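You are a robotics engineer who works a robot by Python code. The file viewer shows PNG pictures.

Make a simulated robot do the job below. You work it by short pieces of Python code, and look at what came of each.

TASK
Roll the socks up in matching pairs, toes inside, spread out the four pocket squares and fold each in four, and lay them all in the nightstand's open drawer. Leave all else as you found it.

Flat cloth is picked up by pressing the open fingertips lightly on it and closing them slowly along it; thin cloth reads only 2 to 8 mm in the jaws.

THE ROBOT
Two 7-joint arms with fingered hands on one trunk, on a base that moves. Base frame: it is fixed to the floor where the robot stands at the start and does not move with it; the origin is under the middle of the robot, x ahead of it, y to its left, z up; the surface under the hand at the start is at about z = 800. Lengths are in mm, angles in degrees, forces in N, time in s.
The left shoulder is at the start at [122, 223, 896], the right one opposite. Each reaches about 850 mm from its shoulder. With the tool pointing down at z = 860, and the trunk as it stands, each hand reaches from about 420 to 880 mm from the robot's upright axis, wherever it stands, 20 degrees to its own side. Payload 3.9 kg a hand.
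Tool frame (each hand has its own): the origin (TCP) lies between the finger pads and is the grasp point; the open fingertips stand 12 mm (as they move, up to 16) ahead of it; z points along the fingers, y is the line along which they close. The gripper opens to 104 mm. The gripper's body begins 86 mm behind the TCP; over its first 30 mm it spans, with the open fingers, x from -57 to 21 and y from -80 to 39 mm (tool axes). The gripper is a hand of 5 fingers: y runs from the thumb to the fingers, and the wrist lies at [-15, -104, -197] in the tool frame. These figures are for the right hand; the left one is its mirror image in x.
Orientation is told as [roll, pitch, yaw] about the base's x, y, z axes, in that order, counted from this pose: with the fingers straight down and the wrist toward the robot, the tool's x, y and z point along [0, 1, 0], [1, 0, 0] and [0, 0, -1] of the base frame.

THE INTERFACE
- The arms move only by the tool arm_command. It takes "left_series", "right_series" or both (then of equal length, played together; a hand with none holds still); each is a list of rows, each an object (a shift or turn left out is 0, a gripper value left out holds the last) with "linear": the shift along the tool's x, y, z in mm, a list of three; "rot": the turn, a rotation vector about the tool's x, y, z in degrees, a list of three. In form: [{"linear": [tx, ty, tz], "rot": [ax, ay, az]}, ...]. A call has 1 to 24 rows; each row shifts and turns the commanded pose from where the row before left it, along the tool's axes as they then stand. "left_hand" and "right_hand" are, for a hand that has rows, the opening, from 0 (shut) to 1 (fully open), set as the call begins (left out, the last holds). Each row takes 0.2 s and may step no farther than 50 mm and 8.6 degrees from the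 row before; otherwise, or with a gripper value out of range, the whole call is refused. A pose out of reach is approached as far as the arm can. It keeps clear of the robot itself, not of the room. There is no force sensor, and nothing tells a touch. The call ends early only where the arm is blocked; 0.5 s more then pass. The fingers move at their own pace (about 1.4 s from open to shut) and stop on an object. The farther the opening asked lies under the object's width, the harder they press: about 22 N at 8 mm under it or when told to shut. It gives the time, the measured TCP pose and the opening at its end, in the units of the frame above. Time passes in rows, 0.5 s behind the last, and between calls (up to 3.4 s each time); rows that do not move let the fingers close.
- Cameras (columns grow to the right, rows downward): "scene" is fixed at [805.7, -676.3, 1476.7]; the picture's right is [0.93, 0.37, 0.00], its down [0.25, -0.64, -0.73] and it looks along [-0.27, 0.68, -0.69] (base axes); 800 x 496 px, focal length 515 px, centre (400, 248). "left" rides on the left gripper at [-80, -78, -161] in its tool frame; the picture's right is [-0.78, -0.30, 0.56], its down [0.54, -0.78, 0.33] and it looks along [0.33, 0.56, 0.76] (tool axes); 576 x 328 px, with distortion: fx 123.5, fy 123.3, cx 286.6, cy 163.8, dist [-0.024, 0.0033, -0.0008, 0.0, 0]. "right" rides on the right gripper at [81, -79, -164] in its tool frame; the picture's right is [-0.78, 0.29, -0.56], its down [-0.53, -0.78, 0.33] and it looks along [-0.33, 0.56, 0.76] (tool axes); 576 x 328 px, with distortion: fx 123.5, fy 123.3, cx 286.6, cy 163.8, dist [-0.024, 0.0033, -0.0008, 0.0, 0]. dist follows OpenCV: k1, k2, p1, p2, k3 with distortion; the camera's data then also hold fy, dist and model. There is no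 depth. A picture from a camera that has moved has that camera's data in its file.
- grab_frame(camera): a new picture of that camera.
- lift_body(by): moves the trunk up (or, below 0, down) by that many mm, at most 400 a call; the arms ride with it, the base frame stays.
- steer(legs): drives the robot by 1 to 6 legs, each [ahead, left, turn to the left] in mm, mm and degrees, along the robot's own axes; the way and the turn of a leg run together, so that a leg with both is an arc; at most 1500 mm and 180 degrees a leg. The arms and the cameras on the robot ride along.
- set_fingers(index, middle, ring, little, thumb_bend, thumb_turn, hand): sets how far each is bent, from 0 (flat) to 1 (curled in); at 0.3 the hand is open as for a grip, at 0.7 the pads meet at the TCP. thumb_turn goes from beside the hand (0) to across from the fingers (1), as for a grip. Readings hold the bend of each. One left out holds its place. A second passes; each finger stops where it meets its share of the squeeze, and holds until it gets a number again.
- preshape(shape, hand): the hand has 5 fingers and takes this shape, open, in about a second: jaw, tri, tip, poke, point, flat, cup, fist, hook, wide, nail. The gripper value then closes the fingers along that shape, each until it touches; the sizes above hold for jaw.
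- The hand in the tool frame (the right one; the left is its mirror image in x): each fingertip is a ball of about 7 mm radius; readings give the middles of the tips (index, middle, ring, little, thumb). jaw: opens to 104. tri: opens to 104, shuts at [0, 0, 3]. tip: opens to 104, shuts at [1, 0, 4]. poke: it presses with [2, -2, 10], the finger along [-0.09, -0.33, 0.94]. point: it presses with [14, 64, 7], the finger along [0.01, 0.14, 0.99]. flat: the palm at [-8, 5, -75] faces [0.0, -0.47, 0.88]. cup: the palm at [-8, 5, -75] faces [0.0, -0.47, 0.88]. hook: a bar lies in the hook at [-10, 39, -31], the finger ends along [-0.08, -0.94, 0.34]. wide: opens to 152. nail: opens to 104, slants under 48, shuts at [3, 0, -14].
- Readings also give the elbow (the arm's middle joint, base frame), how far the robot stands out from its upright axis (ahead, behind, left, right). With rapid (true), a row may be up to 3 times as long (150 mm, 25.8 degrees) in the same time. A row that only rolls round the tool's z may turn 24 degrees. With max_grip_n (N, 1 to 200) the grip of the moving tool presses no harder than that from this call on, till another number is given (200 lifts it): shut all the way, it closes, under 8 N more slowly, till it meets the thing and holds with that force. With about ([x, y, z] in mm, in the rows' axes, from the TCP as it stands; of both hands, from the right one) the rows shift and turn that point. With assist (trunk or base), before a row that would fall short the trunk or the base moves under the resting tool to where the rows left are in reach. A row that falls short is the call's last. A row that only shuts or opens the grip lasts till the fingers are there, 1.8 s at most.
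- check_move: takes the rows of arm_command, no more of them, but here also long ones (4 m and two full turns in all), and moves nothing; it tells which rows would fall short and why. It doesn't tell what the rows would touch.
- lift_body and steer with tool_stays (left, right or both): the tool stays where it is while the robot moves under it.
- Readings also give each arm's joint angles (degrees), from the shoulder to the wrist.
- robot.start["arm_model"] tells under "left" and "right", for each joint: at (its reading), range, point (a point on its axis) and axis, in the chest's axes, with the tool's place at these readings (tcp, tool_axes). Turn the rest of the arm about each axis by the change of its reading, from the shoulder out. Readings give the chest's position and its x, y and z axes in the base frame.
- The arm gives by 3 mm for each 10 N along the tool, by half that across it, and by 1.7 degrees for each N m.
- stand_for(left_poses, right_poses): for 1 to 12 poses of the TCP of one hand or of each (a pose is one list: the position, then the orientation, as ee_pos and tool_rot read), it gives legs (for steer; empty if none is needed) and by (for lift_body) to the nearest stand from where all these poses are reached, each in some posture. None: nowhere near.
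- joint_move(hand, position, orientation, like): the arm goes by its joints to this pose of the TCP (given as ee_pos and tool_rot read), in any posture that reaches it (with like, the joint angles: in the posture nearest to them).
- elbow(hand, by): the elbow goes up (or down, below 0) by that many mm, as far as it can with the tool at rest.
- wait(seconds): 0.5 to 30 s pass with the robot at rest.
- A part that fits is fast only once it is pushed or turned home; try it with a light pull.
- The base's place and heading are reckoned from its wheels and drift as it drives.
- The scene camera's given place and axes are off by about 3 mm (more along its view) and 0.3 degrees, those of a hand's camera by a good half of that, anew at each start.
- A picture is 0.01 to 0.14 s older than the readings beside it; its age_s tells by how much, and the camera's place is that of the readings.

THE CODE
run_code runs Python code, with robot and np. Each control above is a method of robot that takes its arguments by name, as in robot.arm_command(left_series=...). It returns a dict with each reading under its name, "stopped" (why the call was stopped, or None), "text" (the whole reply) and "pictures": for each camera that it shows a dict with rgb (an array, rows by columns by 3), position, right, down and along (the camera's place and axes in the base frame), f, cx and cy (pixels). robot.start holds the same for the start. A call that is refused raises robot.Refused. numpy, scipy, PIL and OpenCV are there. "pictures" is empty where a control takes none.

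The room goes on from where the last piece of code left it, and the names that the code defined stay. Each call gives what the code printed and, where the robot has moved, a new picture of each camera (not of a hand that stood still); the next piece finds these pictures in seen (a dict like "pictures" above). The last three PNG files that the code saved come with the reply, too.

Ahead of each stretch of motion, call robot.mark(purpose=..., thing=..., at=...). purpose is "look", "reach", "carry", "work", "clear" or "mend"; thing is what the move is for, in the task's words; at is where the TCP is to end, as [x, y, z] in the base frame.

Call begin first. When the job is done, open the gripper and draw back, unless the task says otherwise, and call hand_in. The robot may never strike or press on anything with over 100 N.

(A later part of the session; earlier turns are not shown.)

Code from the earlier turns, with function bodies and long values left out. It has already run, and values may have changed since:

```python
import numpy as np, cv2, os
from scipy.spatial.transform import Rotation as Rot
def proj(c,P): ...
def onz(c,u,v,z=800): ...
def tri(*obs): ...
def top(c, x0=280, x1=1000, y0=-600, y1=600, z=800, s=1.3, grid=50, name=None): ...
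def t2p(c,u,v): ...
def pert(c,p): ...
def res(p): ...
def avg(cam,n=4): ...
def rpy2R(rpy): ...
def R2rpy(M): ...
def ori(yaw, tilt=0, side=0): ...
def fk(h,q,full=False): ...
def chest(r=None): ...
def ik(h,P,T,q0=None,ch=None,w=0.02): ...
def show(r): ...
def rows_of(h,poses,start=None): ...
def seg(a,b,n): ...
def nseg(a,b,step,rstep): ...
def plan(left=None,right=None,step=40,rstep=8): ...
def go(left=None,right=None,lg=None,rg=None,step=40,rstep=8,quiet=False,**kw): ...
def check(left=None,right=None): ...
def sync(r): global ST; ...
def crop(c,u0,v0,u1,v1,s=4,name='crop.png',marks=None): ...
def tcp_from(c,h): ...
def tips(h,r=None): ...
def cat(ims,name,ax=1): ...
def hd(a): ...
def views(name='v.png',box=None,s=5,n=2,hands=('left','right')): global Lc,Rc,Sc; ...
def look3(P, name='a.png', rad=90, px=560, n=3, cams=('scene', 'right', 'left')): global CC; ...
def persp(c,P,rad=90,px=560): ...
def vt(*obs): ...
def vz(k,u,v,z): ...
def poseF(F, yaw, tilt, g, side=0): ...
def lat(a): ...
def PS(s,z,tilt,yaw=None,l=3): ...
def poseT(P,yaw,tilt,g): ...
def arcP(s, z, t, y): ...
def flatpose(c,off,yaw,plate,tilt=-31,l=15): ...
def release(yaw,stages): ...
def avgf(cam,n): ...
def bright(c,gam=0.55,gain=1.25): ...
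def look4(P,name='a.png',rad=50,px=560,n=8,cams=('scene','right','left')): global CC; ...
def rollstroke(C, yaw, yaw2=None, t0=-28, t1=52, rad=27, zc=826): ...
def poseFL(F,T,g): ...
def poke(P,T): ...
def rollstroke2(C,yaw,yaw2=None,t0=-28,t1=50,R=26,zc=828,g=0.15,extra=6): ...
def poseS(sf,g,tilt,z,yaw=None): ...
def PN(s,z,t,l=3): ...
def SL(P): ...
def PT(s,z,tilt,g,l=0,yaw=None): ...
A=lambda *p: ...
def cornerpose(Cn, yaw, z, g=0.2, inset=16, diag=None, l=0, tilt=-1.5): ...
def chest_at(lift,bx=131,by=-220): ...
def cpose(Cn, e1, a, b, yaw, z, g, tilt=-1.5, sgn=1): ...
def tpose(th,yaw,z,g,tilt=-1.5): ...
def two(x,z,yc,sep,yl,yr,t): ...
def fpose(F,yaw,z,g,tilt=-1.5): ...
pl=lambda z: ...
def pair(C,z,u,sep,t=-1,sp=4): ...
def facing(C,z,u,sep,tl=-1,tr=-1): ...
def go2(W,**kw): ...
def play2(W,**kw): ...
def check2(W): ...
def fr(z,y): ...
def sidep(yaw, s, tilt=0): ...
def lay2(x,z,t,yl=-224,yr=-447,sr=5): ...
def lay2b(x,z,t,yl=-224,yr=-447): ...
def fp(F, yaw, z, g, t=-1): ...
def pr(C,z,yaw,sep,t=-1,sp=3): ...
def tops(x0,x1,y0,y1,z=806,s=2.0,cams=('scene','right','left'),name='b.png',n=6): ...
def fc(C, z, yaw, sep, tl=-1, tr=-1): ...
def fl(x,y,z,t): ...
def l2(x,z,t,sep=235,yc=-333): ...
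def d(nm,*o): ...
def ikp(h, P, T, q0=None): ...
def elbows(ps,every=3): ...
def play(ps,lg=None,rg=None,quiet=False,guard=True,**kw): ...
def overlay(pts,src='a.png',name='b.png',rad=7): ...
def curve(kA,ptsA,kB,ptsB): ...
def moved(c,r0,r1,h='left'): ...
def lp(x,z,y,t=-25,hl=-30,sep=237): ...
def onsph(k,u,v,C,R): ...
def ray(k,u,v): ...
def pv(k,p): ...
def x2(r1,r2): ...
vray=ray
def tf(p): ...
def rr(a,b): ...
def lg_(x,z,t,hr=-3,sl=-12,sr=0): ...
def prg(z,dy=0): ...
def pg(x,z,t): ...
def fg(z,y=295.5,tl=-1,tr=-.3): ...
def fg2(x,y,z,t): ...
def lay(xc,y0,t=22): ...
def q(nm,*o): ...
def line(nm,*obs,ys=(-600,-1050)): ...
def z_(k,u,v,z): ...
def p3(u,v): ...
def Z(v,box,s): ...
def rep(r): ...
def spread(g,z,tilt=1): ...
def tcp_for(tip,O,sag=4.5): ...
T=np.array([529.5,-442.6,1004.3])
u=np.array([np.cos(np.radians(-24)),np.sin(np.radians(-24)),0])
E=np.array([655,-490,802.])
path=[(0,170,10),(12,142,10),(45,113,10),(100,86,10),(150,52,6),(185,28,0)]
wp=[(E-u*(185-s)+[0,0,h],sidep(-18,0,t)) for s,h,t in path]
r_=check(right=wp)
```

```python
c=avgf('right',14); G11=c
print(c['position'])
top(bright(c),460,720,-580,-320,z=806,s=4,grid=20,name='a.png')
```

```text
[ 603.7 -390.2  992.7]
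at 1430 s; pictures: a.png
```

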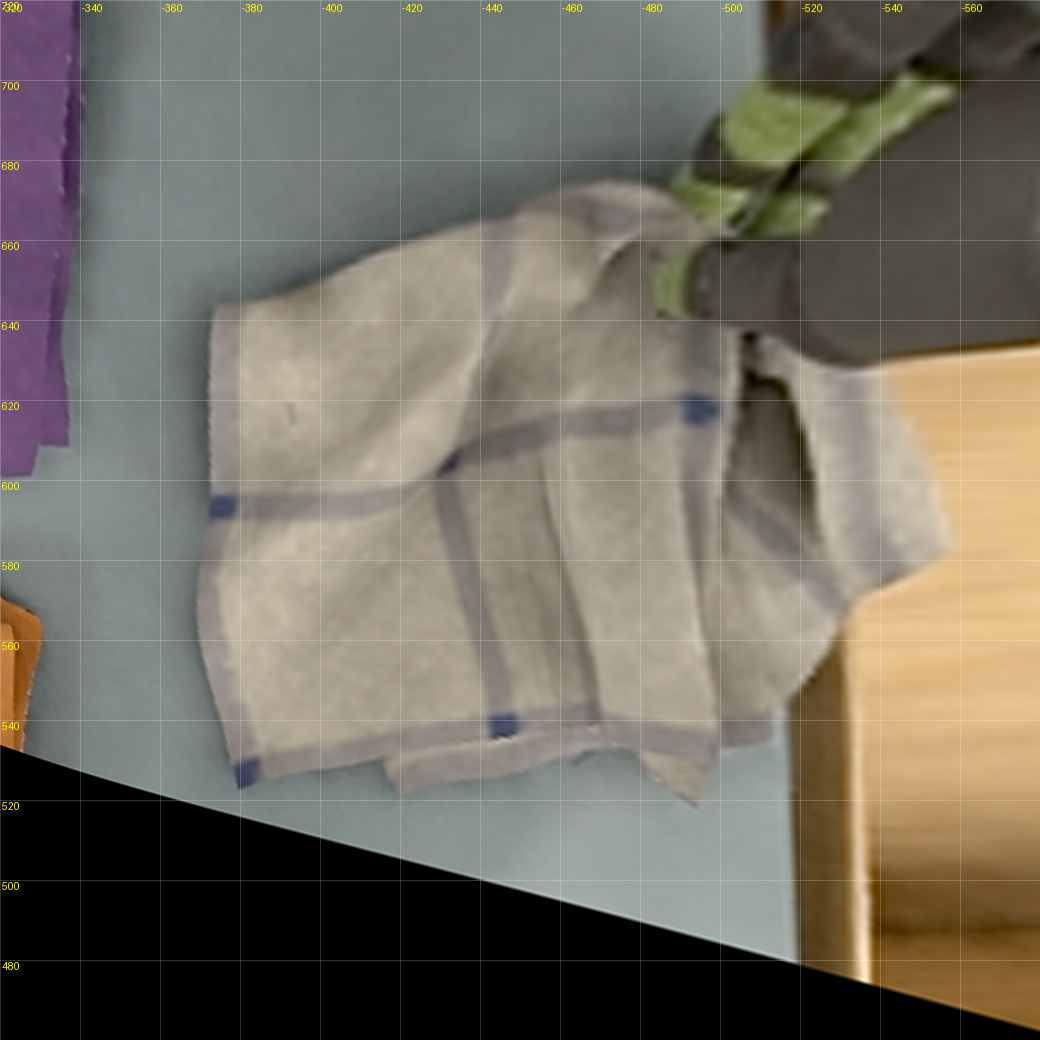

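```python
robot.mark(purpose='mend',thing='grey pocket square',at=[835,-650,826])
wp=[(np.array([690,-495,850.]),sidep(-18,0,0)),(np.array([750,-530,856.]),sidep(-22,0,-5)),(np.array([800,-595,846.]),sidep(-28,0,-10)),(np.array([835,-650,828.]),sidep(-30,0,-12))]
r_=check(right=wp)
if 'every row' in r_['text']:
    r=go(right=wp,step=22,rstep=5)
    c=avgf('right',10); G12=c
    top(bright(c),640,900,-760,-480,z=806,s=3.5,grid=20,name='a.png')
```

```text
every row is in reach
right fingertips at the last pose, as now bent (base frame): [[845.0, -648.0, 822.0], [833.0, -662.0, 820.0], [821.0, -675.0, 824.0], [812.0, -687.0, 837.0], [828.0, -644.0, 818.0]]
t 1433.6 stopped None
left [428.4, 222.0, 1037.7] [-0.4, -28.1, 5.2] w 31.4 err [ 0.3 -3.3  1.5] bend [0.57, 0.58, 0.58, 0.58, 0.58, 1.0] q [65, 146, -68, 139, 106, -8, 4]
right [835.0, -651.4, 824.6] [0.5, -11.8, -29.8] w 0.0 err [ 0.  -1.4 -3.4] bend [0.67, 0.7, 0.72, 0.72, 0.7, 1.0] q [95, 41, -110, 62, 49, -46, 77]
at 1434 s; pictures: scene, right, a.png
```

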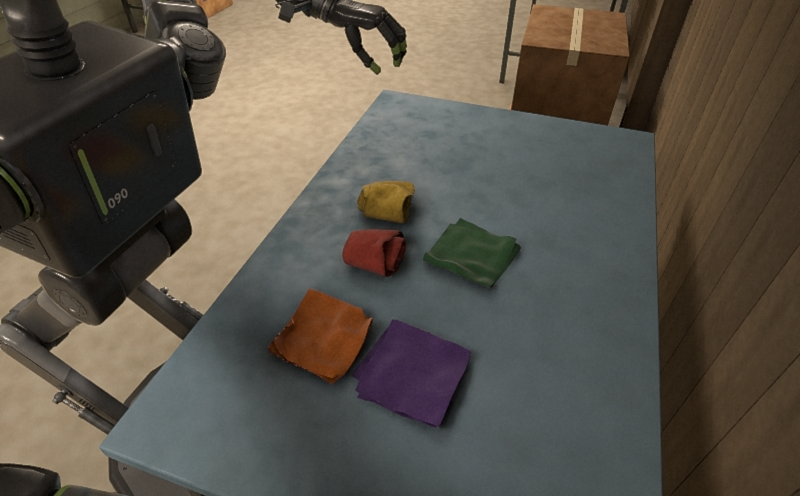

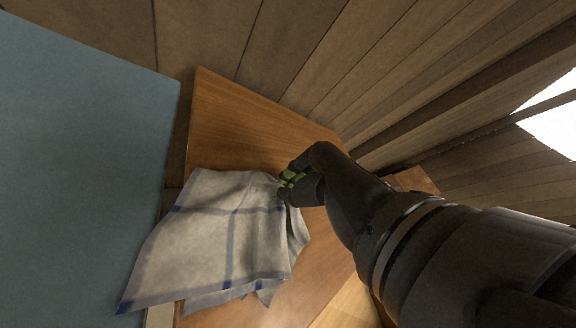

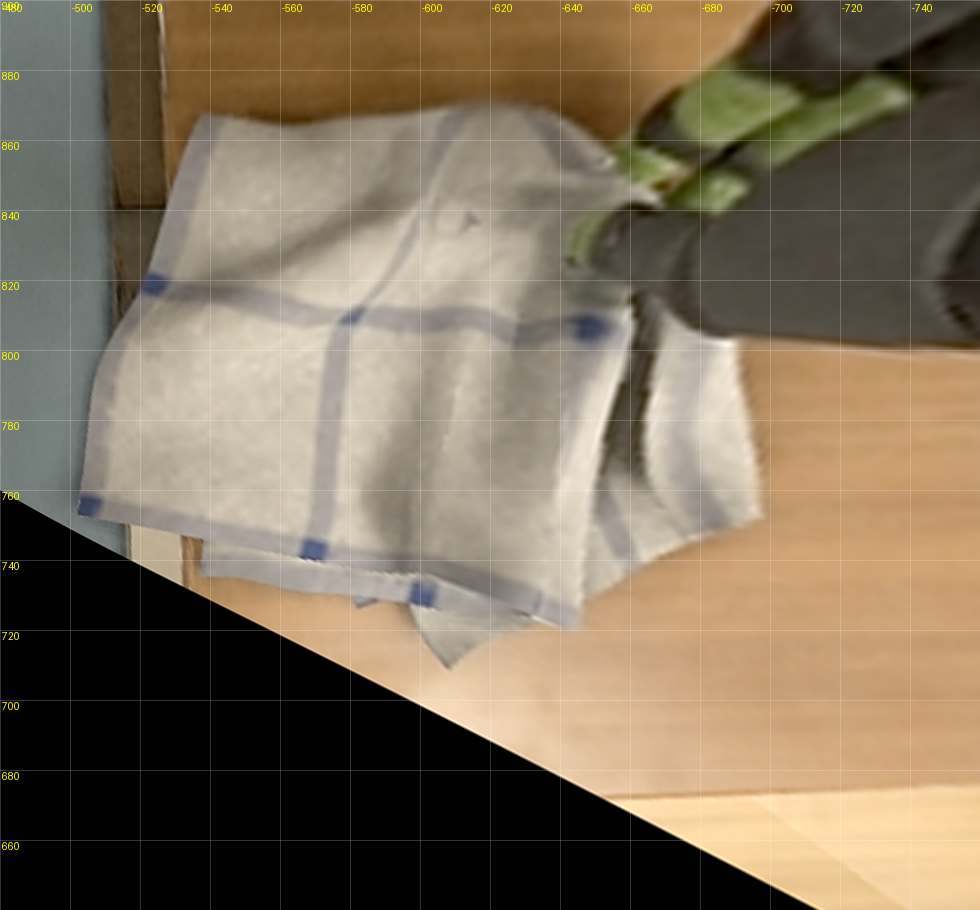

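```python
def trailer(P0,lead0,segs,L=90,ds=2.0):
    # segs: list of (beta_deg, until) ; until=('turn',lead) or ('dist',d). returns list of (xy,lead)
    P=np.array(P0,float); th=lead0; out=[(P.copy(),th)]
    for beta,(kind,val) in segs:
        s=0
        while True:
            if kind=='dist' and s>=val: break
            if kind=='turn' and (th-val)*np.sign(beta)>=0: break
            a=np.radians(th+beta); P=P+ds*np.array([np.cos(a),np.sin(a)]); th+=np.degrees(ds*np.sin(np.radians(beta))/L); s+=ds
            out.append((P.copy(),th))
    return out
def corners(P,lead,w=70,l=135,f=5):
    a=np.radians(lead); u=np.array([np.cos(a),np.sin(a)]); n=np.array([-u[1],u[0]])
    return np.array([P+f*u+w*n,P+f*u-w*n,P-l*u-w*n,P-l*u+w*n])
tr=trailer([506,-182],85,[(45,('turn',105)),(78,('turn',270)),(60,('turn',285)),(0,('dist',60))])
for P_,th in tr[::12]: print(P_.round(0),round(th),corners(P_,th).round(0).tolist())
O_=sidep(-95,0,-1.5)
for sd,tl in [(0,-1.5),(10,-1.5),(15,0)]:
    r_=check(right=[(np.array([835,-680,870.]),sidep(-30,0,-12)),(np.array([650,-420,900.]),sidep(-60,sd,0)),(np.array([506,-182,850.]),sidep(-95,sd,tl)),(np.array([506,-182,812.]),sidep(-95,sd,tl))])
```

```text
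[ 506. -182.] 85 [[437.0, -171.0], [576.0, -183.0], [564.0, -323.0], [425.0, -310.0]]
[ 489. -165.] 96 [[419.0, -167.0], [558.0, -153.0], [572.0, -292.0], [433.0, -306.0]]
[ 469. -153.] 107 [[401.0, -168.0], [535.0, -127.0], [575.0, -261.0], [441.0, -302.0]]
[ 446. -158.] 122 [[384.0, -190.0], [502.0, -116.0], [576.0, -235.0], [457.0, -309.0]]
[ 424. -168.] 137 [[373.0, -216.0], [468.0, -114.0], [571.0, -210.0], [475.0, -312.0]]
[ 406. -184.] 152 [[369.0, -244.0], [435.0, -120.0], [558.0, -186.0], [492.0, -310.0]]
[ 393. -204.] 167 [[372.0, -271.0], [404.0, -135.0], [541.0, -167.0], [509.0, -303.0]]
[ 386. -227.] 182 [[383.0, -297.0], [379.0, -157.0], [519.0, -153.0], [523.0, -293.0]]
[ 384. -251.] 197 [[399.0, -319.0], [359.0, -185.0], [493.0, -145.0], [534.0, -279.0]]
[ 389. -274.] 212 [[421.0, -337.0], [348.0, -217.0], [467.0, -144.0], [541.0, -263.0]]
[ 400. -296.] 227 [[447.0, -348.0], [345.0, -251.0], [442.0, -150.0], [543.0, -246.0]]
[ 415. -314.] 241 [[474.0, -352.0], [352.0, -285.0], [418.0, -162.0], [541.0, -229.0]]
[ 435. -327.] 256 [[502.0, -348.0], [366.0, -315.0], [399.0, -179.0], [535.0, -212.0]]
[ 458. -335.] 271 [[528.0, -339.0], [388.0, -342.0], [385.0, -202.0], [525.0, -199.0]]
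[ 480. -344.] 284 [[549.0, -332.0], [413.0, -367.0], [378.0, -231.0], [514.0, -196.0]]
[ 488. -366.] 286 [[556.0, -352.0], [422.0, -390.0], [384.0, -255.0], [519.0, -217.0]]
[ 494. -389.] 286 [[563.0, -375.0], [428.0, -413.0], [390.0, -278.0], [525.0, -241.0]]
right hand would fall short: row 3, 4 (row 3: the arm would meet the robot's body; short by 28.0 mm and 3.0 degrees; another posture of the arm reaches the last pose; with assist the robot looks for a place from which the rows are in reach)
right fingertips at the last pose, as now bent (base frame): [[512.0, -191.0, 807.0], [494.0, -185.0, 806.0], [477.0, -181.0, 811.0], [462.0, -180.0, 824.0], [508.0, -173.0, 807.0]]
right hand would fall short: row 3, 4 (row 3: the arm would meet the robot's body; short by 97.0 mm and 12.0 degrees; another posture of the arm reaches the last pose; with assist the robot looks for a place from which the rows are in reach)
right fingertips at the last pose, as now bent (base frame): [[512.0, -191.0, 809.0], [495.0, -185.0, 805.0], [478.0, -181.0, 807.0], [461.0, -180.0, 817.0], [509.0, -173.0, 808.0]]
right hand would fall short: row 3, 4 (row 3: joint 6, 7 at its end (1 is at the shoulder); short by 143.0 mm and 18.0 degrees; another posture of the arm reaches the last pose; with assist the robot looks for a place from which the rows are in reach)
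right fingertips at the last pose, as now bent (base frame): [[513.0, -191.0, 809.0], [496.0, -185.0, 804.0], [478.0, -181.0, 804.0], [461.0, -180.0, 813.0], [509.0, -173.0, 808.0]]
at 1434 s; pictures: scene
```

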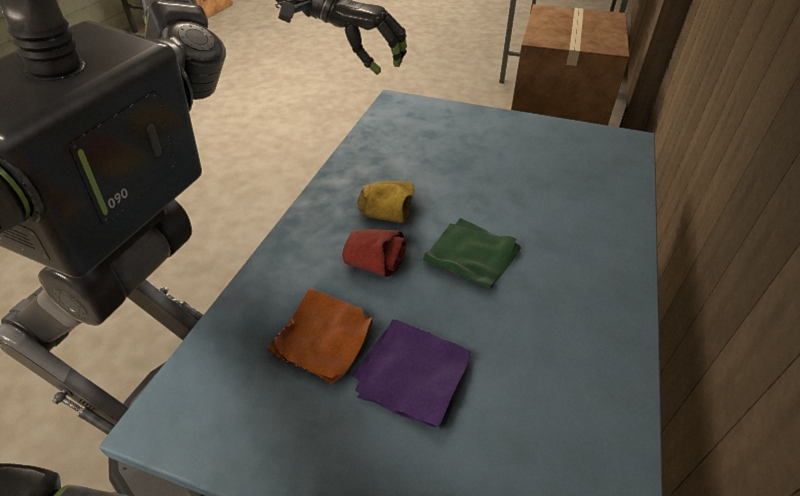

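```python
tr=trailer([668,-195],84,[(-40,('turn',66)),(-80,('turn',-125)),(0,('dist',110)),(35,('turn',-95)),(0,('dist',20))])
for P_,th in tr[::12]: print(P_.round(0),round(th),corners(P_,th,w=72,l=138).round(0).tolist())
pre=[(np.array([835,-680,870.]),sidep(-30,0,-12)),(np.array([720,-400,900.]),sidep(30,0,0)),(np.array([668,-195,850.]),sidep(84,0,0)),(np.array([668,-195,812.]),sidep(84,0,0))]
for sd in (0,12):
    wp=pre+[(np.array([P_[0],P_[1],824.]),sidep(th,sd*np.clip(-th/100,0,1),0)) for P_,th in tr[14::14]]
    print(len(wp))
    r_=check(right=wp)
```

```text
[ 668. -195.] 84 [[597.0, -183.0], [740.0, -198.0], [725.0, -340.0], [582.0, -325.0]]
[ 686. -180.] 74 [[619.0, -155.0], [757.0, -195.0], [718.0, -332.0], [580.0, -293.0]]
[ 708. -171.] 63 [[645.0, -134.0], [774.0, -198.0], [710.0, -326.0], [582.0, -262.0]]
[ 730. -180.] 48 [[679.0, -129.0], [787.0, -224.0], [692.0, -331.0], [584.0, -236.0]]
[ 748. -195.] 33 [[713.0, -132.0], [792.0, -252.0], [673.0, -331.0], [593.0, -211.0]]
[ 763. -214.] 18 [[745.0, -144.0], [790.0, -281.0], [654.0, -326.0], [609.0, -189.0]]
[ 771. -237.] 3 [[772.0, -164.0], [780.0, -308.0], [638.0, -316.0], [629.0, -173.0]]
[ 774. -260.] -12 [[793.0, -191.0], [764.0, -332.0], [624.0, -303.0], [653.0, -162.0]]
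[ 770. -284.] -27 [[807.0, -222.0], [742.0, -350.0], [615.0, -286.0], [680.0, -157.0]]
[ 761. -306.] -42 [[812.0, -256.0], [716.0, -363.0], [610.0, -267.0], [706.0, -160.0]]
[ 746. -325.] -57 [[809.0, -289.0], [688.0, -368.0], [610.0, -248.0], [731.0, -170.0]]
[ 726. -339.] -72 [[796.0, -321.0], [660.0, -366.0], [615.0, -230.0], [752.0, -185.0]]
[ 704. -347.] -87 [[776.0, -349.0], [632.0, -356.0], [625.0, -213.0], [769.0, -206.0]]
[ 680. -350.] -102 [[750.0, -370.0], [609.0, -340.0], [639.0, -200.0], [780.0, -230.0]]
[ 657. -346.] -117 [[719.0, -383.0], [590.0, -318.0], [655.0, -191.0], [784.0, -256.0]]
[ 638. -349.] -126 [[693.0, -396.0], [576.0, -311.0], [660.0, -195.0], [777.0, -280.0]]
[ 624. -369.] -126 [[679.0, -415.0], [562.0, -331.0], [646.0, -215.0], [763.0, -299.0]]
[ 610. -388.] -126 [[665.0, -434.0], [548.0, -350.0], [632.0, -234.0], [749.0, -319.0]]
[ 596. -408.] -126 [[651.0, -454.0], [534.0, -370.0], [618.0, -254.0], [735.0, -338.0]]
[ 582. -427.] -126 [[637.0, -473.0], [520.0, -389.0], [604.0, -273.0], [721.0, -357.0]]
[ 580. -450.] -119 [[641.0, -489.0], [514.0, -420.0], [583.0, -295.0], [709.0, -364.0]]
[ 584. -474.] -110 [[650.0, -503.0], [515.0, -454.0], [563.0, -320.0], [699.0, -368.0]]
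[ 592. -497.] -101 [[662.0, -515.0], [521.0, -488.0], [548.0, -347.0], [689.0, -375.0]]
[ 600. -519.] -94 [[671.0, -529.0], [528.0, -518.0], [539.0, -375.0], [682.0, -387.0]]
24
right hand would fall short: row 20 (row 20: joint 3, 7 at its end (1 is at the shoulder); short by 20.0 mm and 1.0 degrees; another posture of the arm reaches the last pose; with assist the robot looks for a place from which the rows are in reach)
right fingertips at the last pose, as now bent (base frame): [[605.0, -535.0, 817.0], [588.0, -530.0, 816.0], [571.0, -526.0, 821.0], [556.0, -526.0, 834.0], [602.0, -518.0, 817.0]]
24
right hand would fall short: row 16, 17, 18, 19, 20, 21, 22, 23 (row 16: joint 3, 7 at its end (1 is at the shoulder); short by 5.0 mm and 3.0 degrees; another posture of the arm reaches the last pose; with assist the robot looks for a place from which the rows are in reach)
right fingertips at the last pose, as now bent (base frame): [[606.0, -535.0, 819.0], [589.0, -530.0, 814.0], [572.0, -526.0, 816.0], [555.0, -525.0, 826.0], [603.0, -518.0, 818.0]]
at 1434 s; pictures: scene
```

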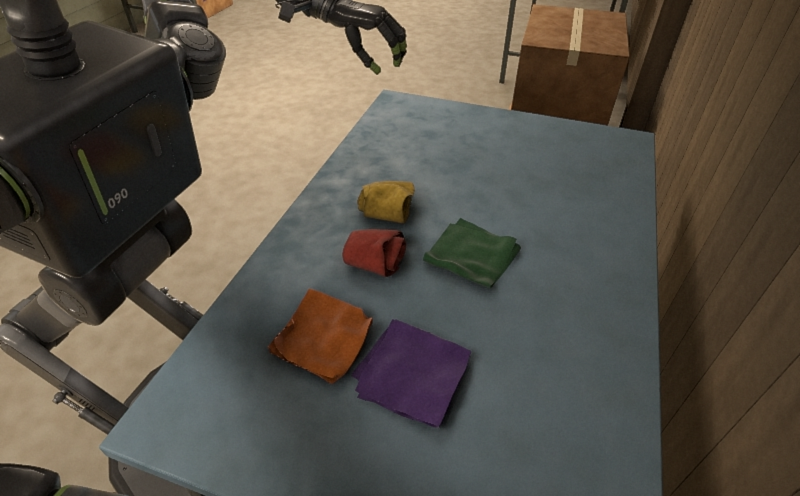

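```python
robot.mark(purpose='clear',thing='grey pocket square',at=[828,-690,875])
Og=sidep(-30,0,-12)
r=go(right=[(np.array([832,-684,828.]),Og)],step=18,quiet=True)
P=np.array([832,-684,828.])
ps=[(P+[1,-1,1],Og),(P+[3,-2,3],Og),(P+[6,-4,8],Og),(P+[8,-5,18],Og),(P+[6,-4,36],Og),(P+[-6,6,58],sidep(-25,0,-11))]
r=play(dict(right=ps),rg=0.38,quiet=True)
c=avgf('right',10); G13=c
top(bright(c),640,900,-780,-500,z=806,s=3.5,grid=20,name='a.png')
robot.mark(purpose='reach',thing='folded purple pocket square',at=[668,-195,838])
wp=[(np.array([770,-540,905.]),sidep(0,0,-5)),(np.array([705,-330,895.]),sidep(55,0,0)),(np.array([670,-205,855.]),sidep(82,0,1.5)),(np.array([668,-195,838.]),sidep(84,0,1.5))]
r_=check(right=wp)
if 'every row' in r_['text']:
    r=go(right=wp,step=45,rstep=8)
    c=avgf('right',10); top(bright(c),560,780,-360,-120,z=805,s=4,grid=20,name='b.png')
    print(tips('right').round(0))
```

```text
every row is in reach
right fingertips at the last pose, as now bent (base frame): [[664.0, -169.0, 834.0], [681.0, -170.0, 834.0], [697.0, -172.0, 836.0], [713.0, -170.0, 849.0], [664.0, -224.0, 836.0]]
t 1440.7 stopped None
left [428.3, 222.8, 1037.4] [-0.4, -28.1, 5.3] w 31.4 err [ 0.2 -2.5  1.2] bend [0.57, 0.58, 0.58, 0.58, 0.58, 1.0] q [65, 146, -68, 139, 106, -8, 5]
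right [667.8, -196.4, 838.7] [0.1, 1.3, 84.0] w 39.6 err [-0.2 -1.4  0.7] bend [0.55, 0.55, 0.55, 0.55, 0.54, 1.0] q [92, 15, -95, 71, 108, -53, -36]
[[ 664. -169.  834.]
 [ 682. -171.  834.]
 [ 697. -172.  837.]
 [ 714. -171.  851.]
 [ 665. -225.  836.]]
at 1441 s; pictures: scene, right, a.png, b.png
```

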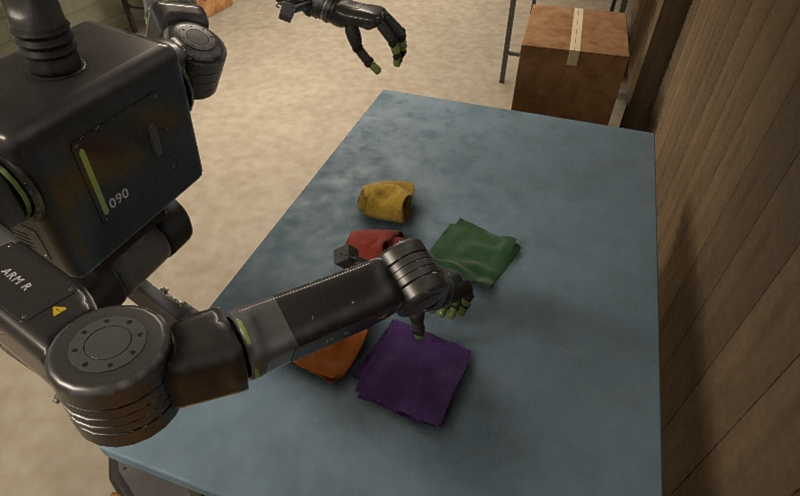

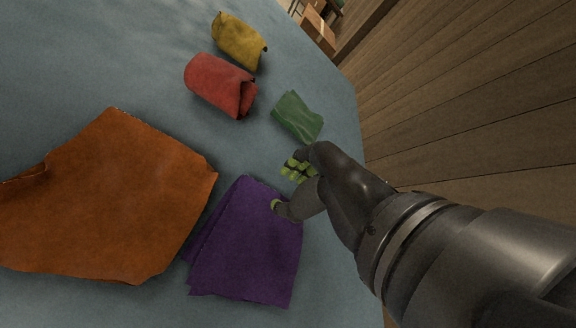

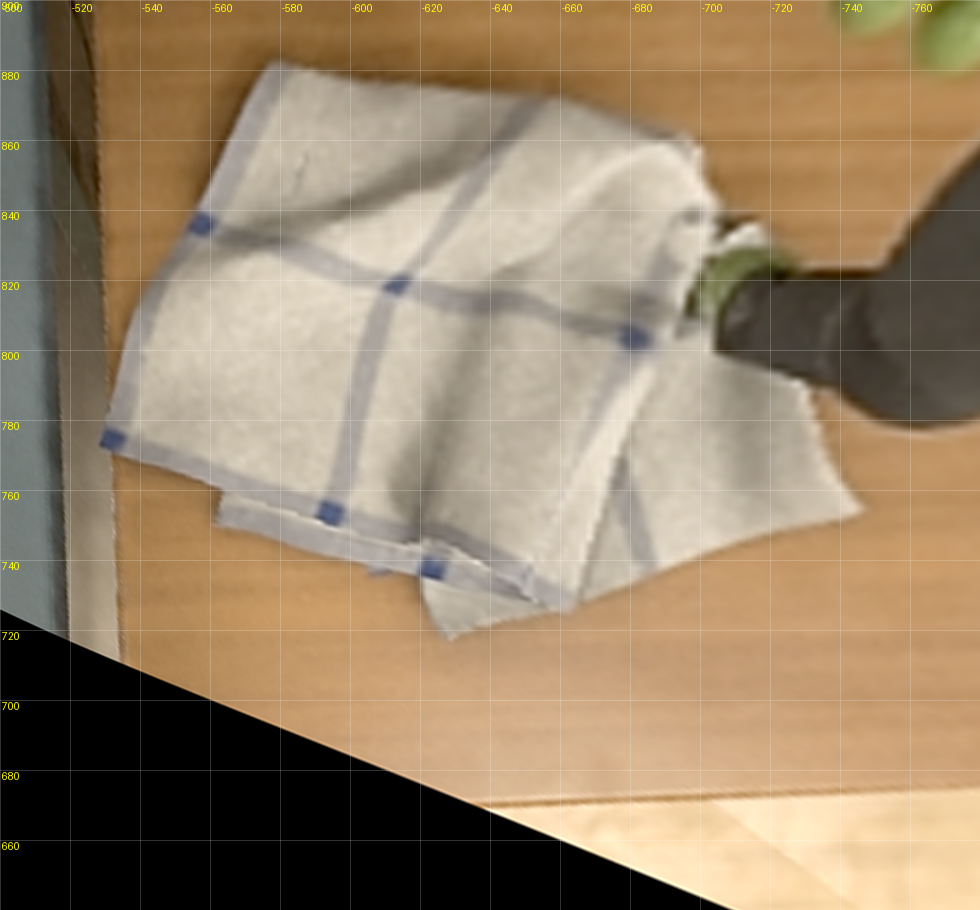

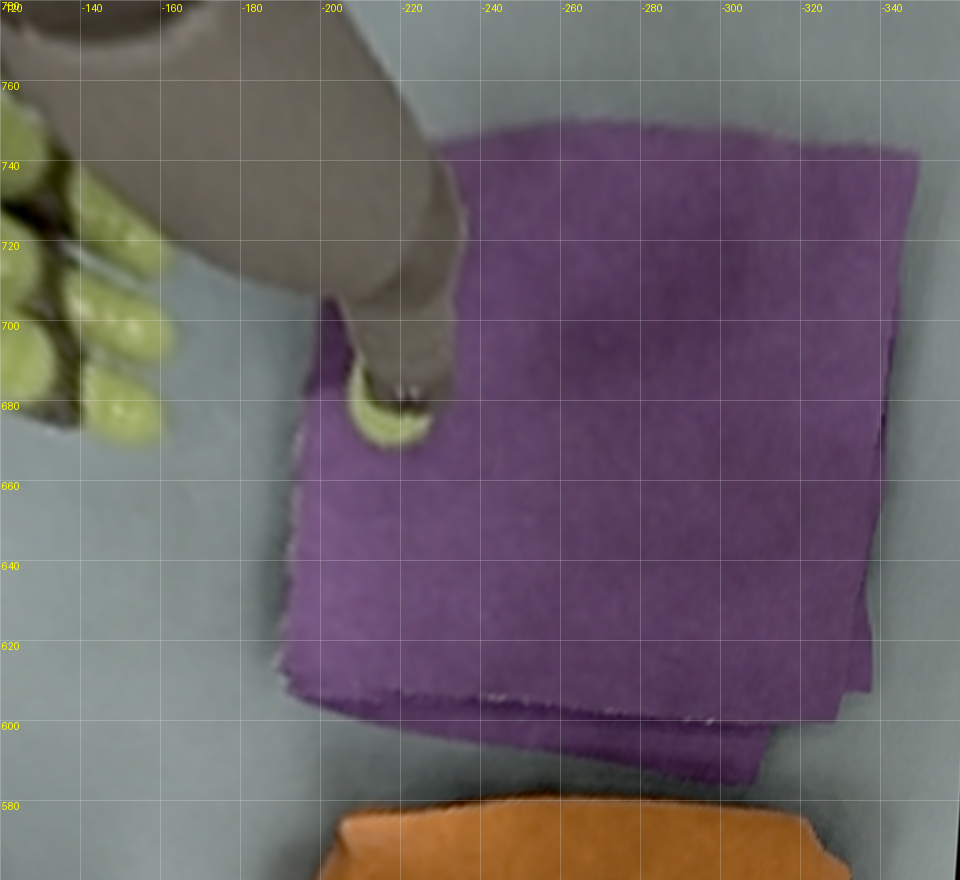

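```python
O=sidep(84,0,1.5); P=np.array([671,-198,812.3])
robot.mark(purpose='reach',thing='folded purple pocket square',at=P.tolist())
r=play(dict(right=[(P+[0,0,13],O),(P+[0,0,5],O),(P,O)]),quiet=True); rep(r)
r=play(dict(right=[(P,O)]*7),rg=0,max_grip_n=7,quiet=True); rep(r)
trP=trailer([671,-198],84,[(-40,('turn',66)),(-80,('turn',-125)),(0,('dist',140)),(30,('turn',-92))])
def tpose(P_,th,z=823.,tilt=5,side=0): return (np.array([P_[0],P_[1],z]),sidep(max(th,-113),side,tilt))
robot.mark(purpose='carry',thing='folded purple pocket square',at=[750,-198,823])
ps=[(P+[0,0,4],O),(P+[1,2,8],sidep(84,0,3))]+[tpose(*t) for t in trP[5:50:5]]
r=play(dict(right=ps))
IP=45
look4(np.array([700,-235,810.]),'a.png',rad=130,px=750,n=6,cams=('scene','right'))
```

```text
cmd z 812.3 told [670.3, -198.8, 813.0] [0.1, 1.3, 84.0] dz 0.7 tipz [4.5, 4.4, 1.0, -12.6, 2.9] tipy [26.7, 27.2, 26.9, 29.4, -28.2] None
cmd z 812.3 told [670.3, -198.5, 814.0] [0.1, 1.3, 84.1] dz 1.7 tipz [4.8, 4.8, 0.7, -12.2, 2.8] tipy [3.0, 4.9, -0.2, 1.8, -9.5] None
t 1447.3 stopped None
left [428.4, 222.8, 1037.3] [-0.4, -28.1, 5.3] w 31.4 err [ 0.3 -2.5  1.1] bend [0.57, 0.58, 0.58, 0.58, 0.58, 1.0] q [65, 146, -68, 139, 106, -8, 5]
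right [746.4, -195.3, 823.4] [0.5, 5.0, 37.0] w 0.0 err [-0.6 -1.5  0.4] bend [0.68, 0.71, 0.72, 0.72, 0.7, 1.0] q [99, 6, -110, 61, 91, -43, 22]
at 1447 s; pictures: scene, right, a.png
```

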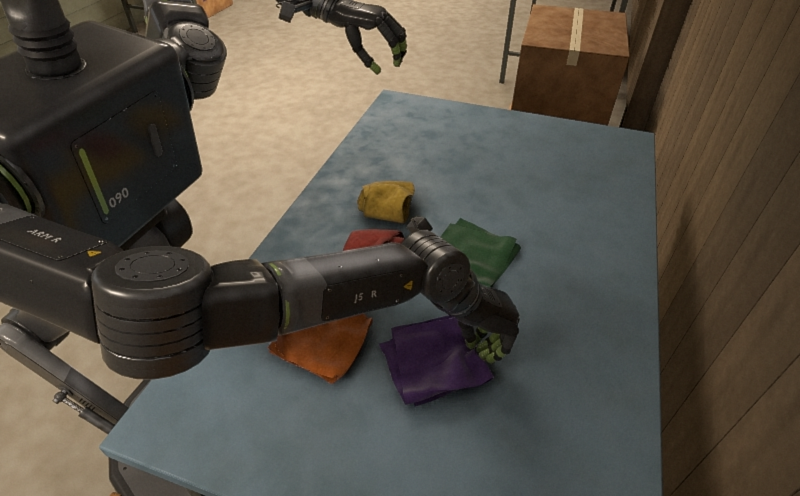

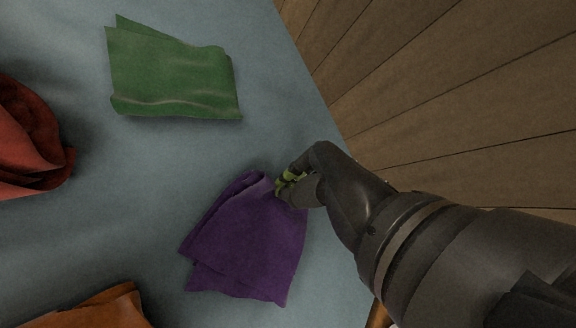

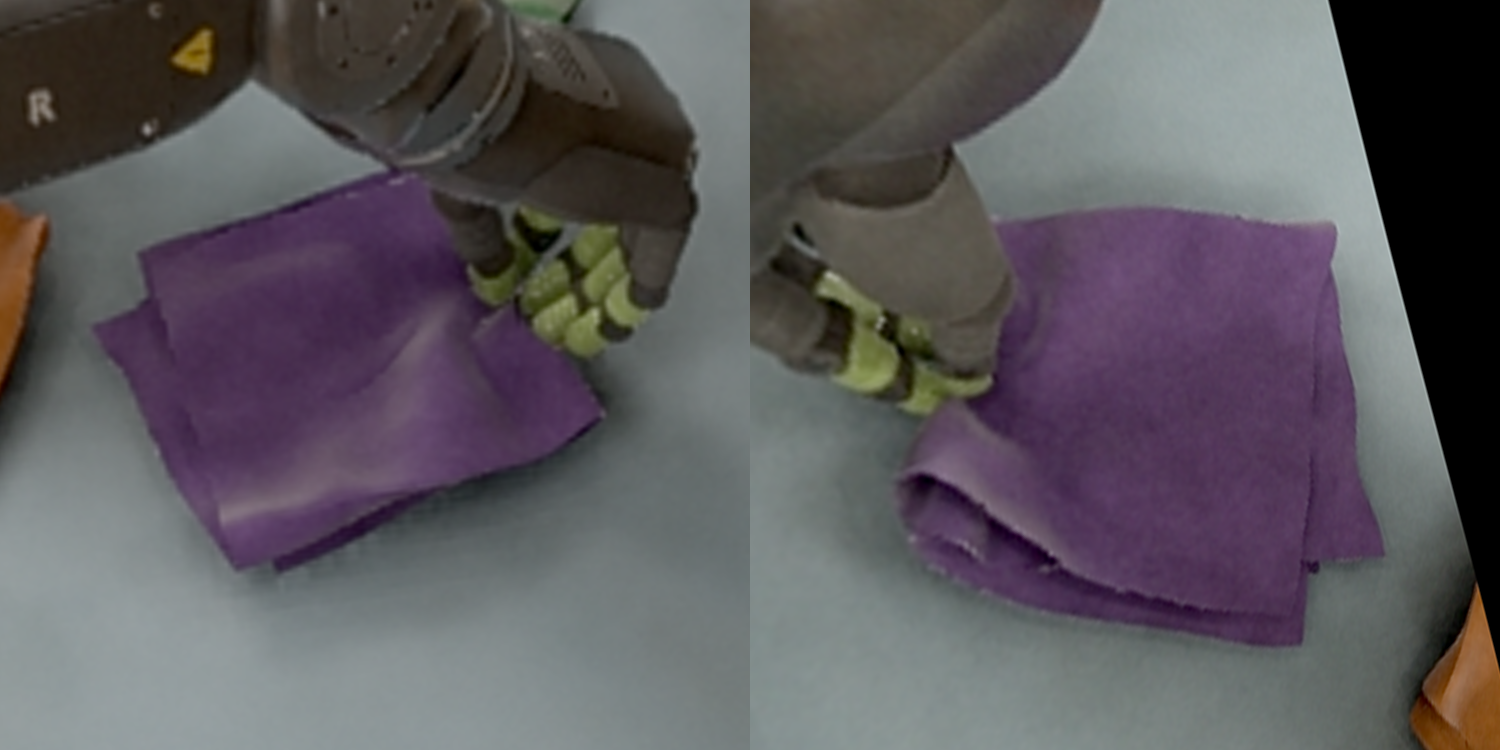

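```python
c=avgf('right',10); s=avgf('scene',6)
top(bright(c),570,830,-370,-110,z=805,s=3.4,grid=20,name='a.png')
top(bright(s),570,830,-370,-110,z=805,s=3.4,grid=20,name='b.png')
print(c['position'])
```

```text
[ 647.6 -170.4  992.5]
at 1447 s; pictures: a.png, b.png
```

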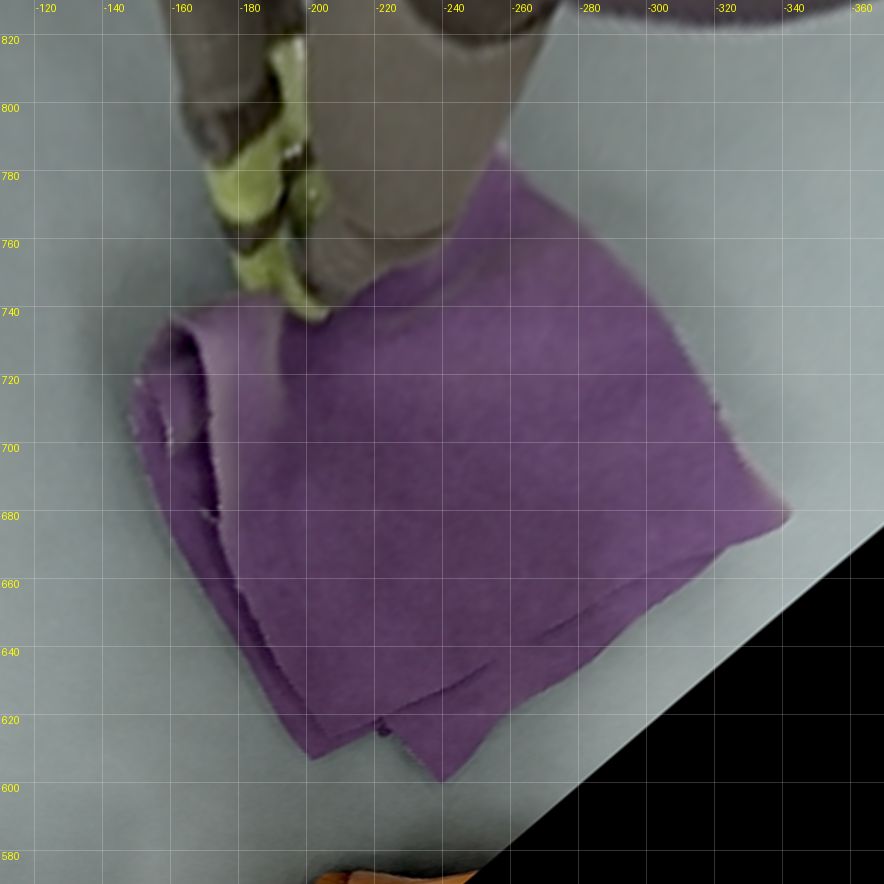

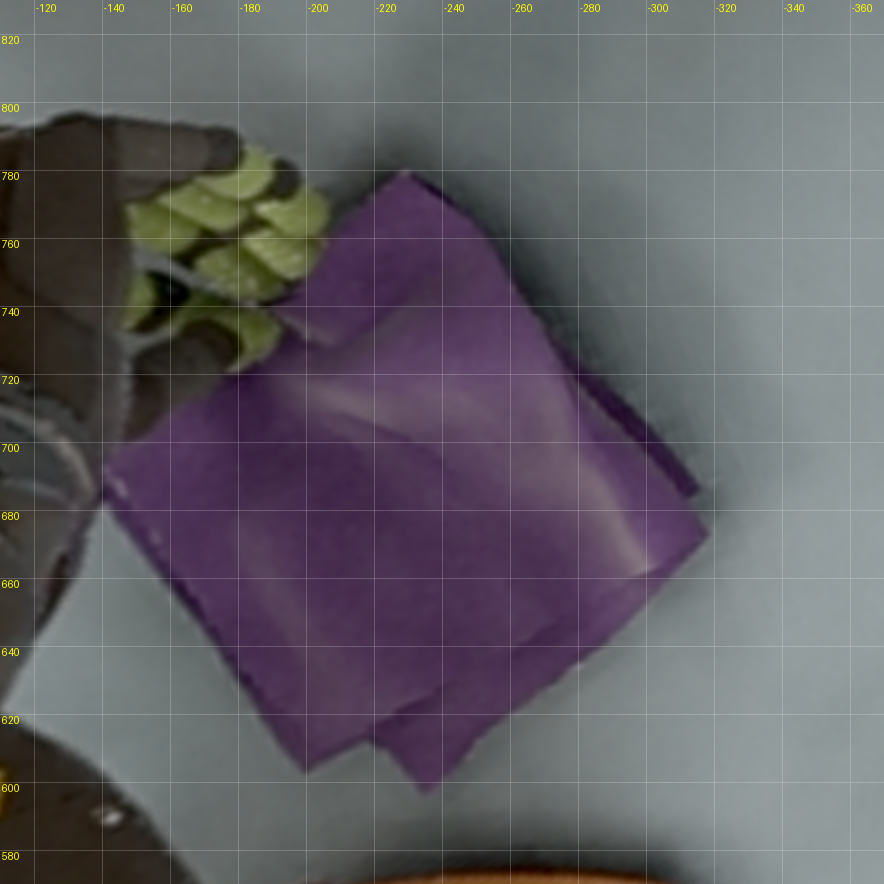

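```python
robot.mark(purpose='carry',thing='folded purple pocket square',at=[600,-410,823])
seg=trP[51::6]
for i,(P_,th) in enumerate(seg): print(i,P_.round(0),round(th),end='; ')
ps=[tpose(P_,th,side=-4*np.clip((-th-80)/40,0,1)) for P_,th in seg]
r_=check(right=ps[1::2][:24])
```

```text
0 [ 755. -202.] 30; 1 [ 762. -212.] 22; 2 [ 768. -223.] 15; 3 [ 773. -234.] 7; 4 [ 776. -245.] 0; 5 [ 777. -257.] -8; 6 [ 777. -269.] -16; 7 [ 775. -281.] -23; 8 [ 771. -293.] -31; 9 [ 767. -304.] -38; 10 [ 760. -314.] -46; 11 [ 753. -323.] -53; 12 [ 744. -332.] -61; 13 [ 735. -339.] -68; 14 [ 724. -344.] -76; 15 [ 713. -349.] -83; 16 [ 701. -352.] -91; 17 [ 689. -353.] -98; 18 [ 677. -353.] -106; 19 [ 666. -351.] -113; 20 [ 654. -347.] -121; 21 [ 644. -347.] -126; 22 [ 637. -357.] -126; 23 [ 630. -367.] -126; 24 [ 623. -377.] -126; 25 [ 616. -386.] -126; 26 [ 609. -396.] -126; 27 [ 602. -406.] -126; 28 [ 595. -416.] -126; 29 [ 588. -425.] -126; 30 [ 581. -435.] -126; 31 [ 574. -445.] -126; 32 [ 567. -454.] -126; 33 [ 564. -466.] -123; 34 [ 564. -478.] -119; 35 [ 564. -490.] -116; 36 [ 565. -502.] -112; 37 [ 567. -513.] -108; 38 [ 570. -525.] -104; 39 [ 574. -536.] -100; 40 [ 578. -548.] -97; 41 [ 583. -559.] -93; every row is in reach
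right fingertips at the last pose, as now bent (base frame): [[589.0, -563.0, 816.0], [571.0, -561.0, 818.0], [554.0, -558.0, 821.0], [540.0, -560.0, 834.0], [583.0, -551.0, 818.0]]
at 1447 s; pictures: scene
```

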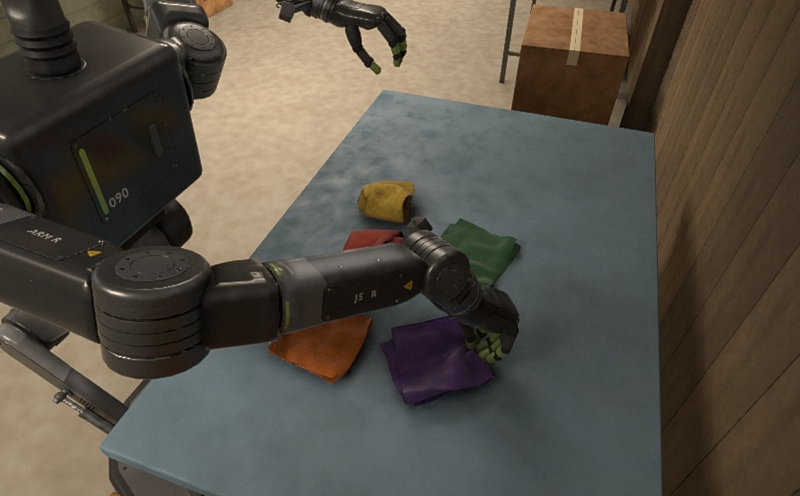

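```python
ps=[]
for i,(P_,th) in enumerate(seg[:27]):
    k=np.clip((i-6)/13,0,1)
    ps.append(tpose(P_+k*np.array([4,-20]),th,side=-4*np.clip((-th-80)/40,0,1)))
r=play(dict(right=ps))
c=avgf('right',10); s=avgf('scene',6)
top(bright(c),520,780,-510,-250,z=805,s=3.4,grid=20,name='a.png')
top(bright(s),520,780,-510,-250,z=805,s=3.4,grid=20,name='b.png')
```

```text
t 1453.5 stopped None
left [428.1, 222.6, 1037.4] [-0.4, -28.1, 5.3] w 31.4 err [ 0.  -2.7  1.2] bend [0.57, 0.58, 0.58, 0.58, 0.58, 1.0] q [65, 146, -68, 139, 105, -8, 5]
right [611.6, -417.2, 821.9] [-3.9, 5.3, -113.5] w 0.0 err [-1.5 -1.1 -1.1] bend [0.69, 0.71, 0.72, 0.72, 0.7, 1.0] q [105, 20, -117, 83, 100, -99, 170]
at 1454 s; pictures: scene, right, a.png, b.png
```

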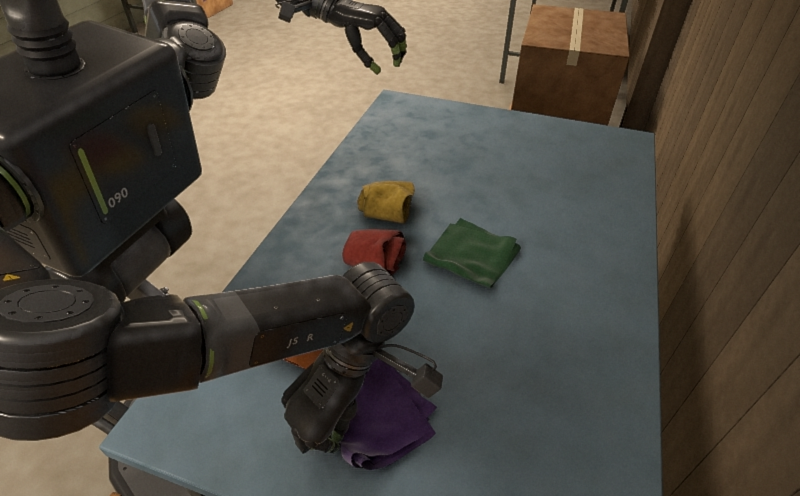

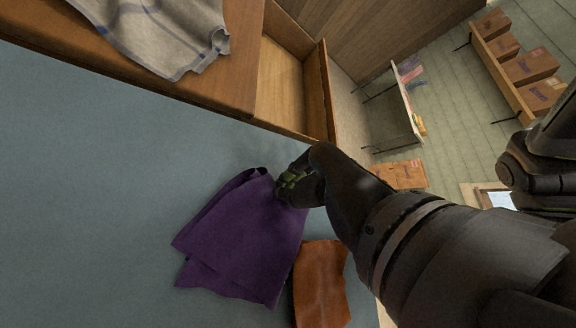

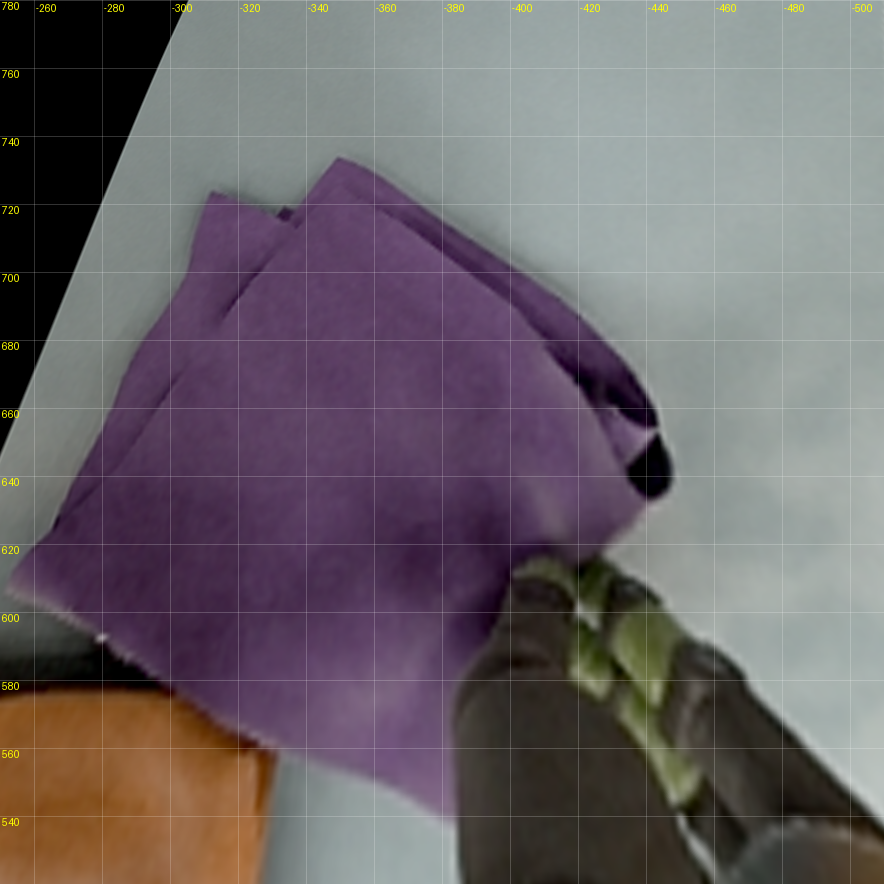

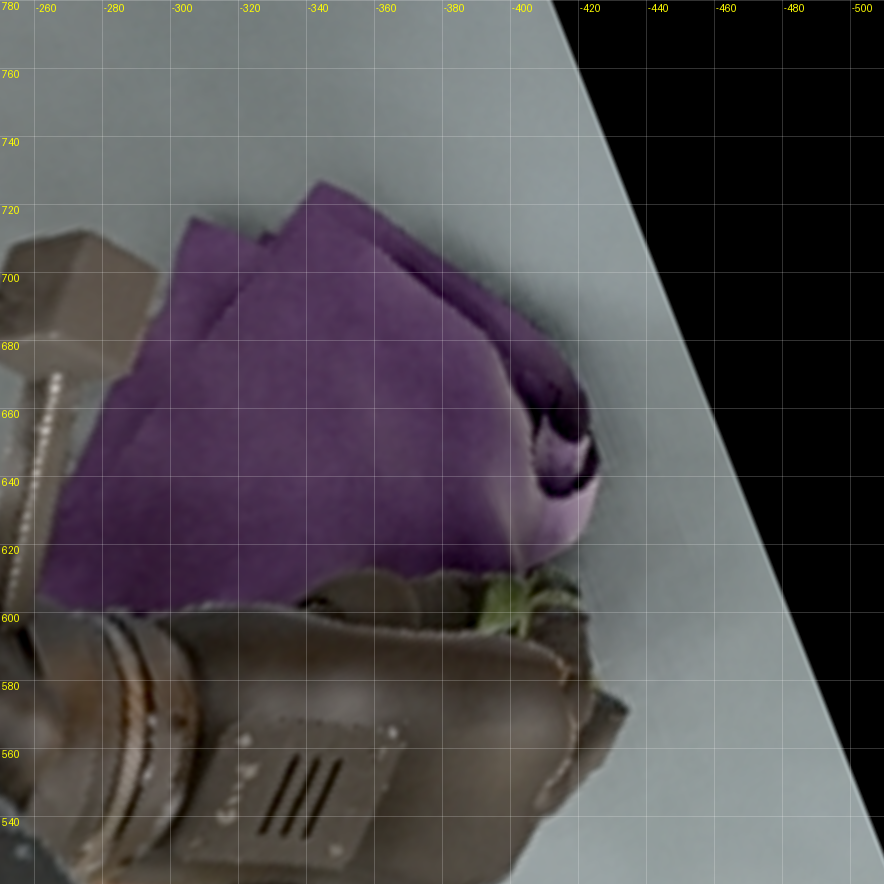

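```python
robot.mark(purpose='carry',thing='folded purple pocket square',at=[572,-605,808])
W=[(598,-437,823,-113,-4,5),(584,-457,823,-111,-4,5),(574,-480,823,-107,-3,5),(569,-505,823,-102,-2,6),(568,-530,823,-97,-1,7),(569,-555,822,-93,0,8),(571,-580,818,-90,0,10),(572,-605,808,-88,0,12)]
wp=[(np.array(w[:3],float),sidep(*w[3:])) for w in W]
r_=check(right=wp)
if 'every row' in r_['text']:
    r=go(right=wp,step=15,rstep=5)
    c=avgf('right',10)
    persp(bright(c),np.array([585,-545,790.]),130,900).save('a.png')
```

```text
every row is in reach
right fingertips at the last pose, as now bent (base frame): [[577.0, -608.0, 799.0], [559.0, -609.0, 800.0], [542.0, -606.0, 804.0], [527.0, -612.0, 816.0], [569.0, -597.0, 803.0]]
Traceback (most recent call last):
  File "code548", line 6, in <module>
    r=go(right=wp,step=15,rstep=5)
  File "code4", line 78, in go
    return play(plan(left,right,step,rstep),lg,rg,quiet,**kw)
                ~~~~^^^^^^^^^^^^^^^^^^^^^^^
  File "code4", line 56, in plan
    for h in W: out[h]+=seg(W[h][k-1],W[h][k],n)
                        ~~~^^^^^^^^^^^^^^^^^^^^^
TypeError: 'list' object is not callable
at 1454 s; pictures: scene
```

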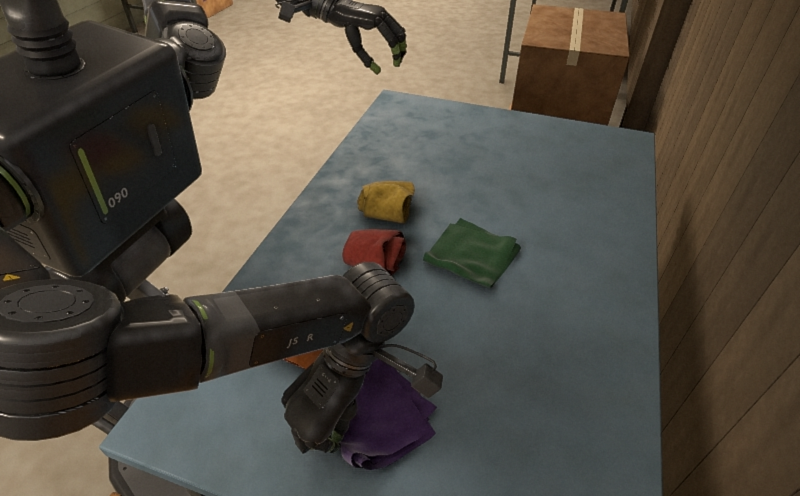

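```python
import linecache
def seg(a,b,n):
    rv=Rot.from_matrix(a[1].T@b[1]).as_rotvec()
    return [(np.asarray(a[0])+(np.asarray(b[0])-np.asarray(a[0]))*k/n,a[1]@Rot.from_rotvec(rv*k/n).as_matrix()) for k in range(1,n+1)]
def WP(W_): return [(np.array(w[:3],float),sidep(*w[3:])) for w in W_]
r=go(right=wp,step=15,rstep=5)
c=avgf('right',10)
persp(bright(c),np.array([585,-545,790.]),130,900).save('a.png')
```

```text
t 1457.2 stopped None
left [427.7, 221.7, 1038.0] [-0.4, -28.2, 5.2] w 31.4 err [-0.4 -3.6  1.8] bend [0.57, 0.58, 0.58, 0.58, 0.58, 1.0] q [65, 146, -68, 139, 105, -8, 5]
right [569.2, -607.1, 806.0] [-0.1, 12.3, -88.0] w 0.0 err [-2.8 -2.1 -2. ] bend [0.69, 0.71, 0.72, 0.72, 0.7, 1.0] q [110, 58, -123, 108, 73, -86, 139]
at 1457 s; pictures: scene, right, a.png
```

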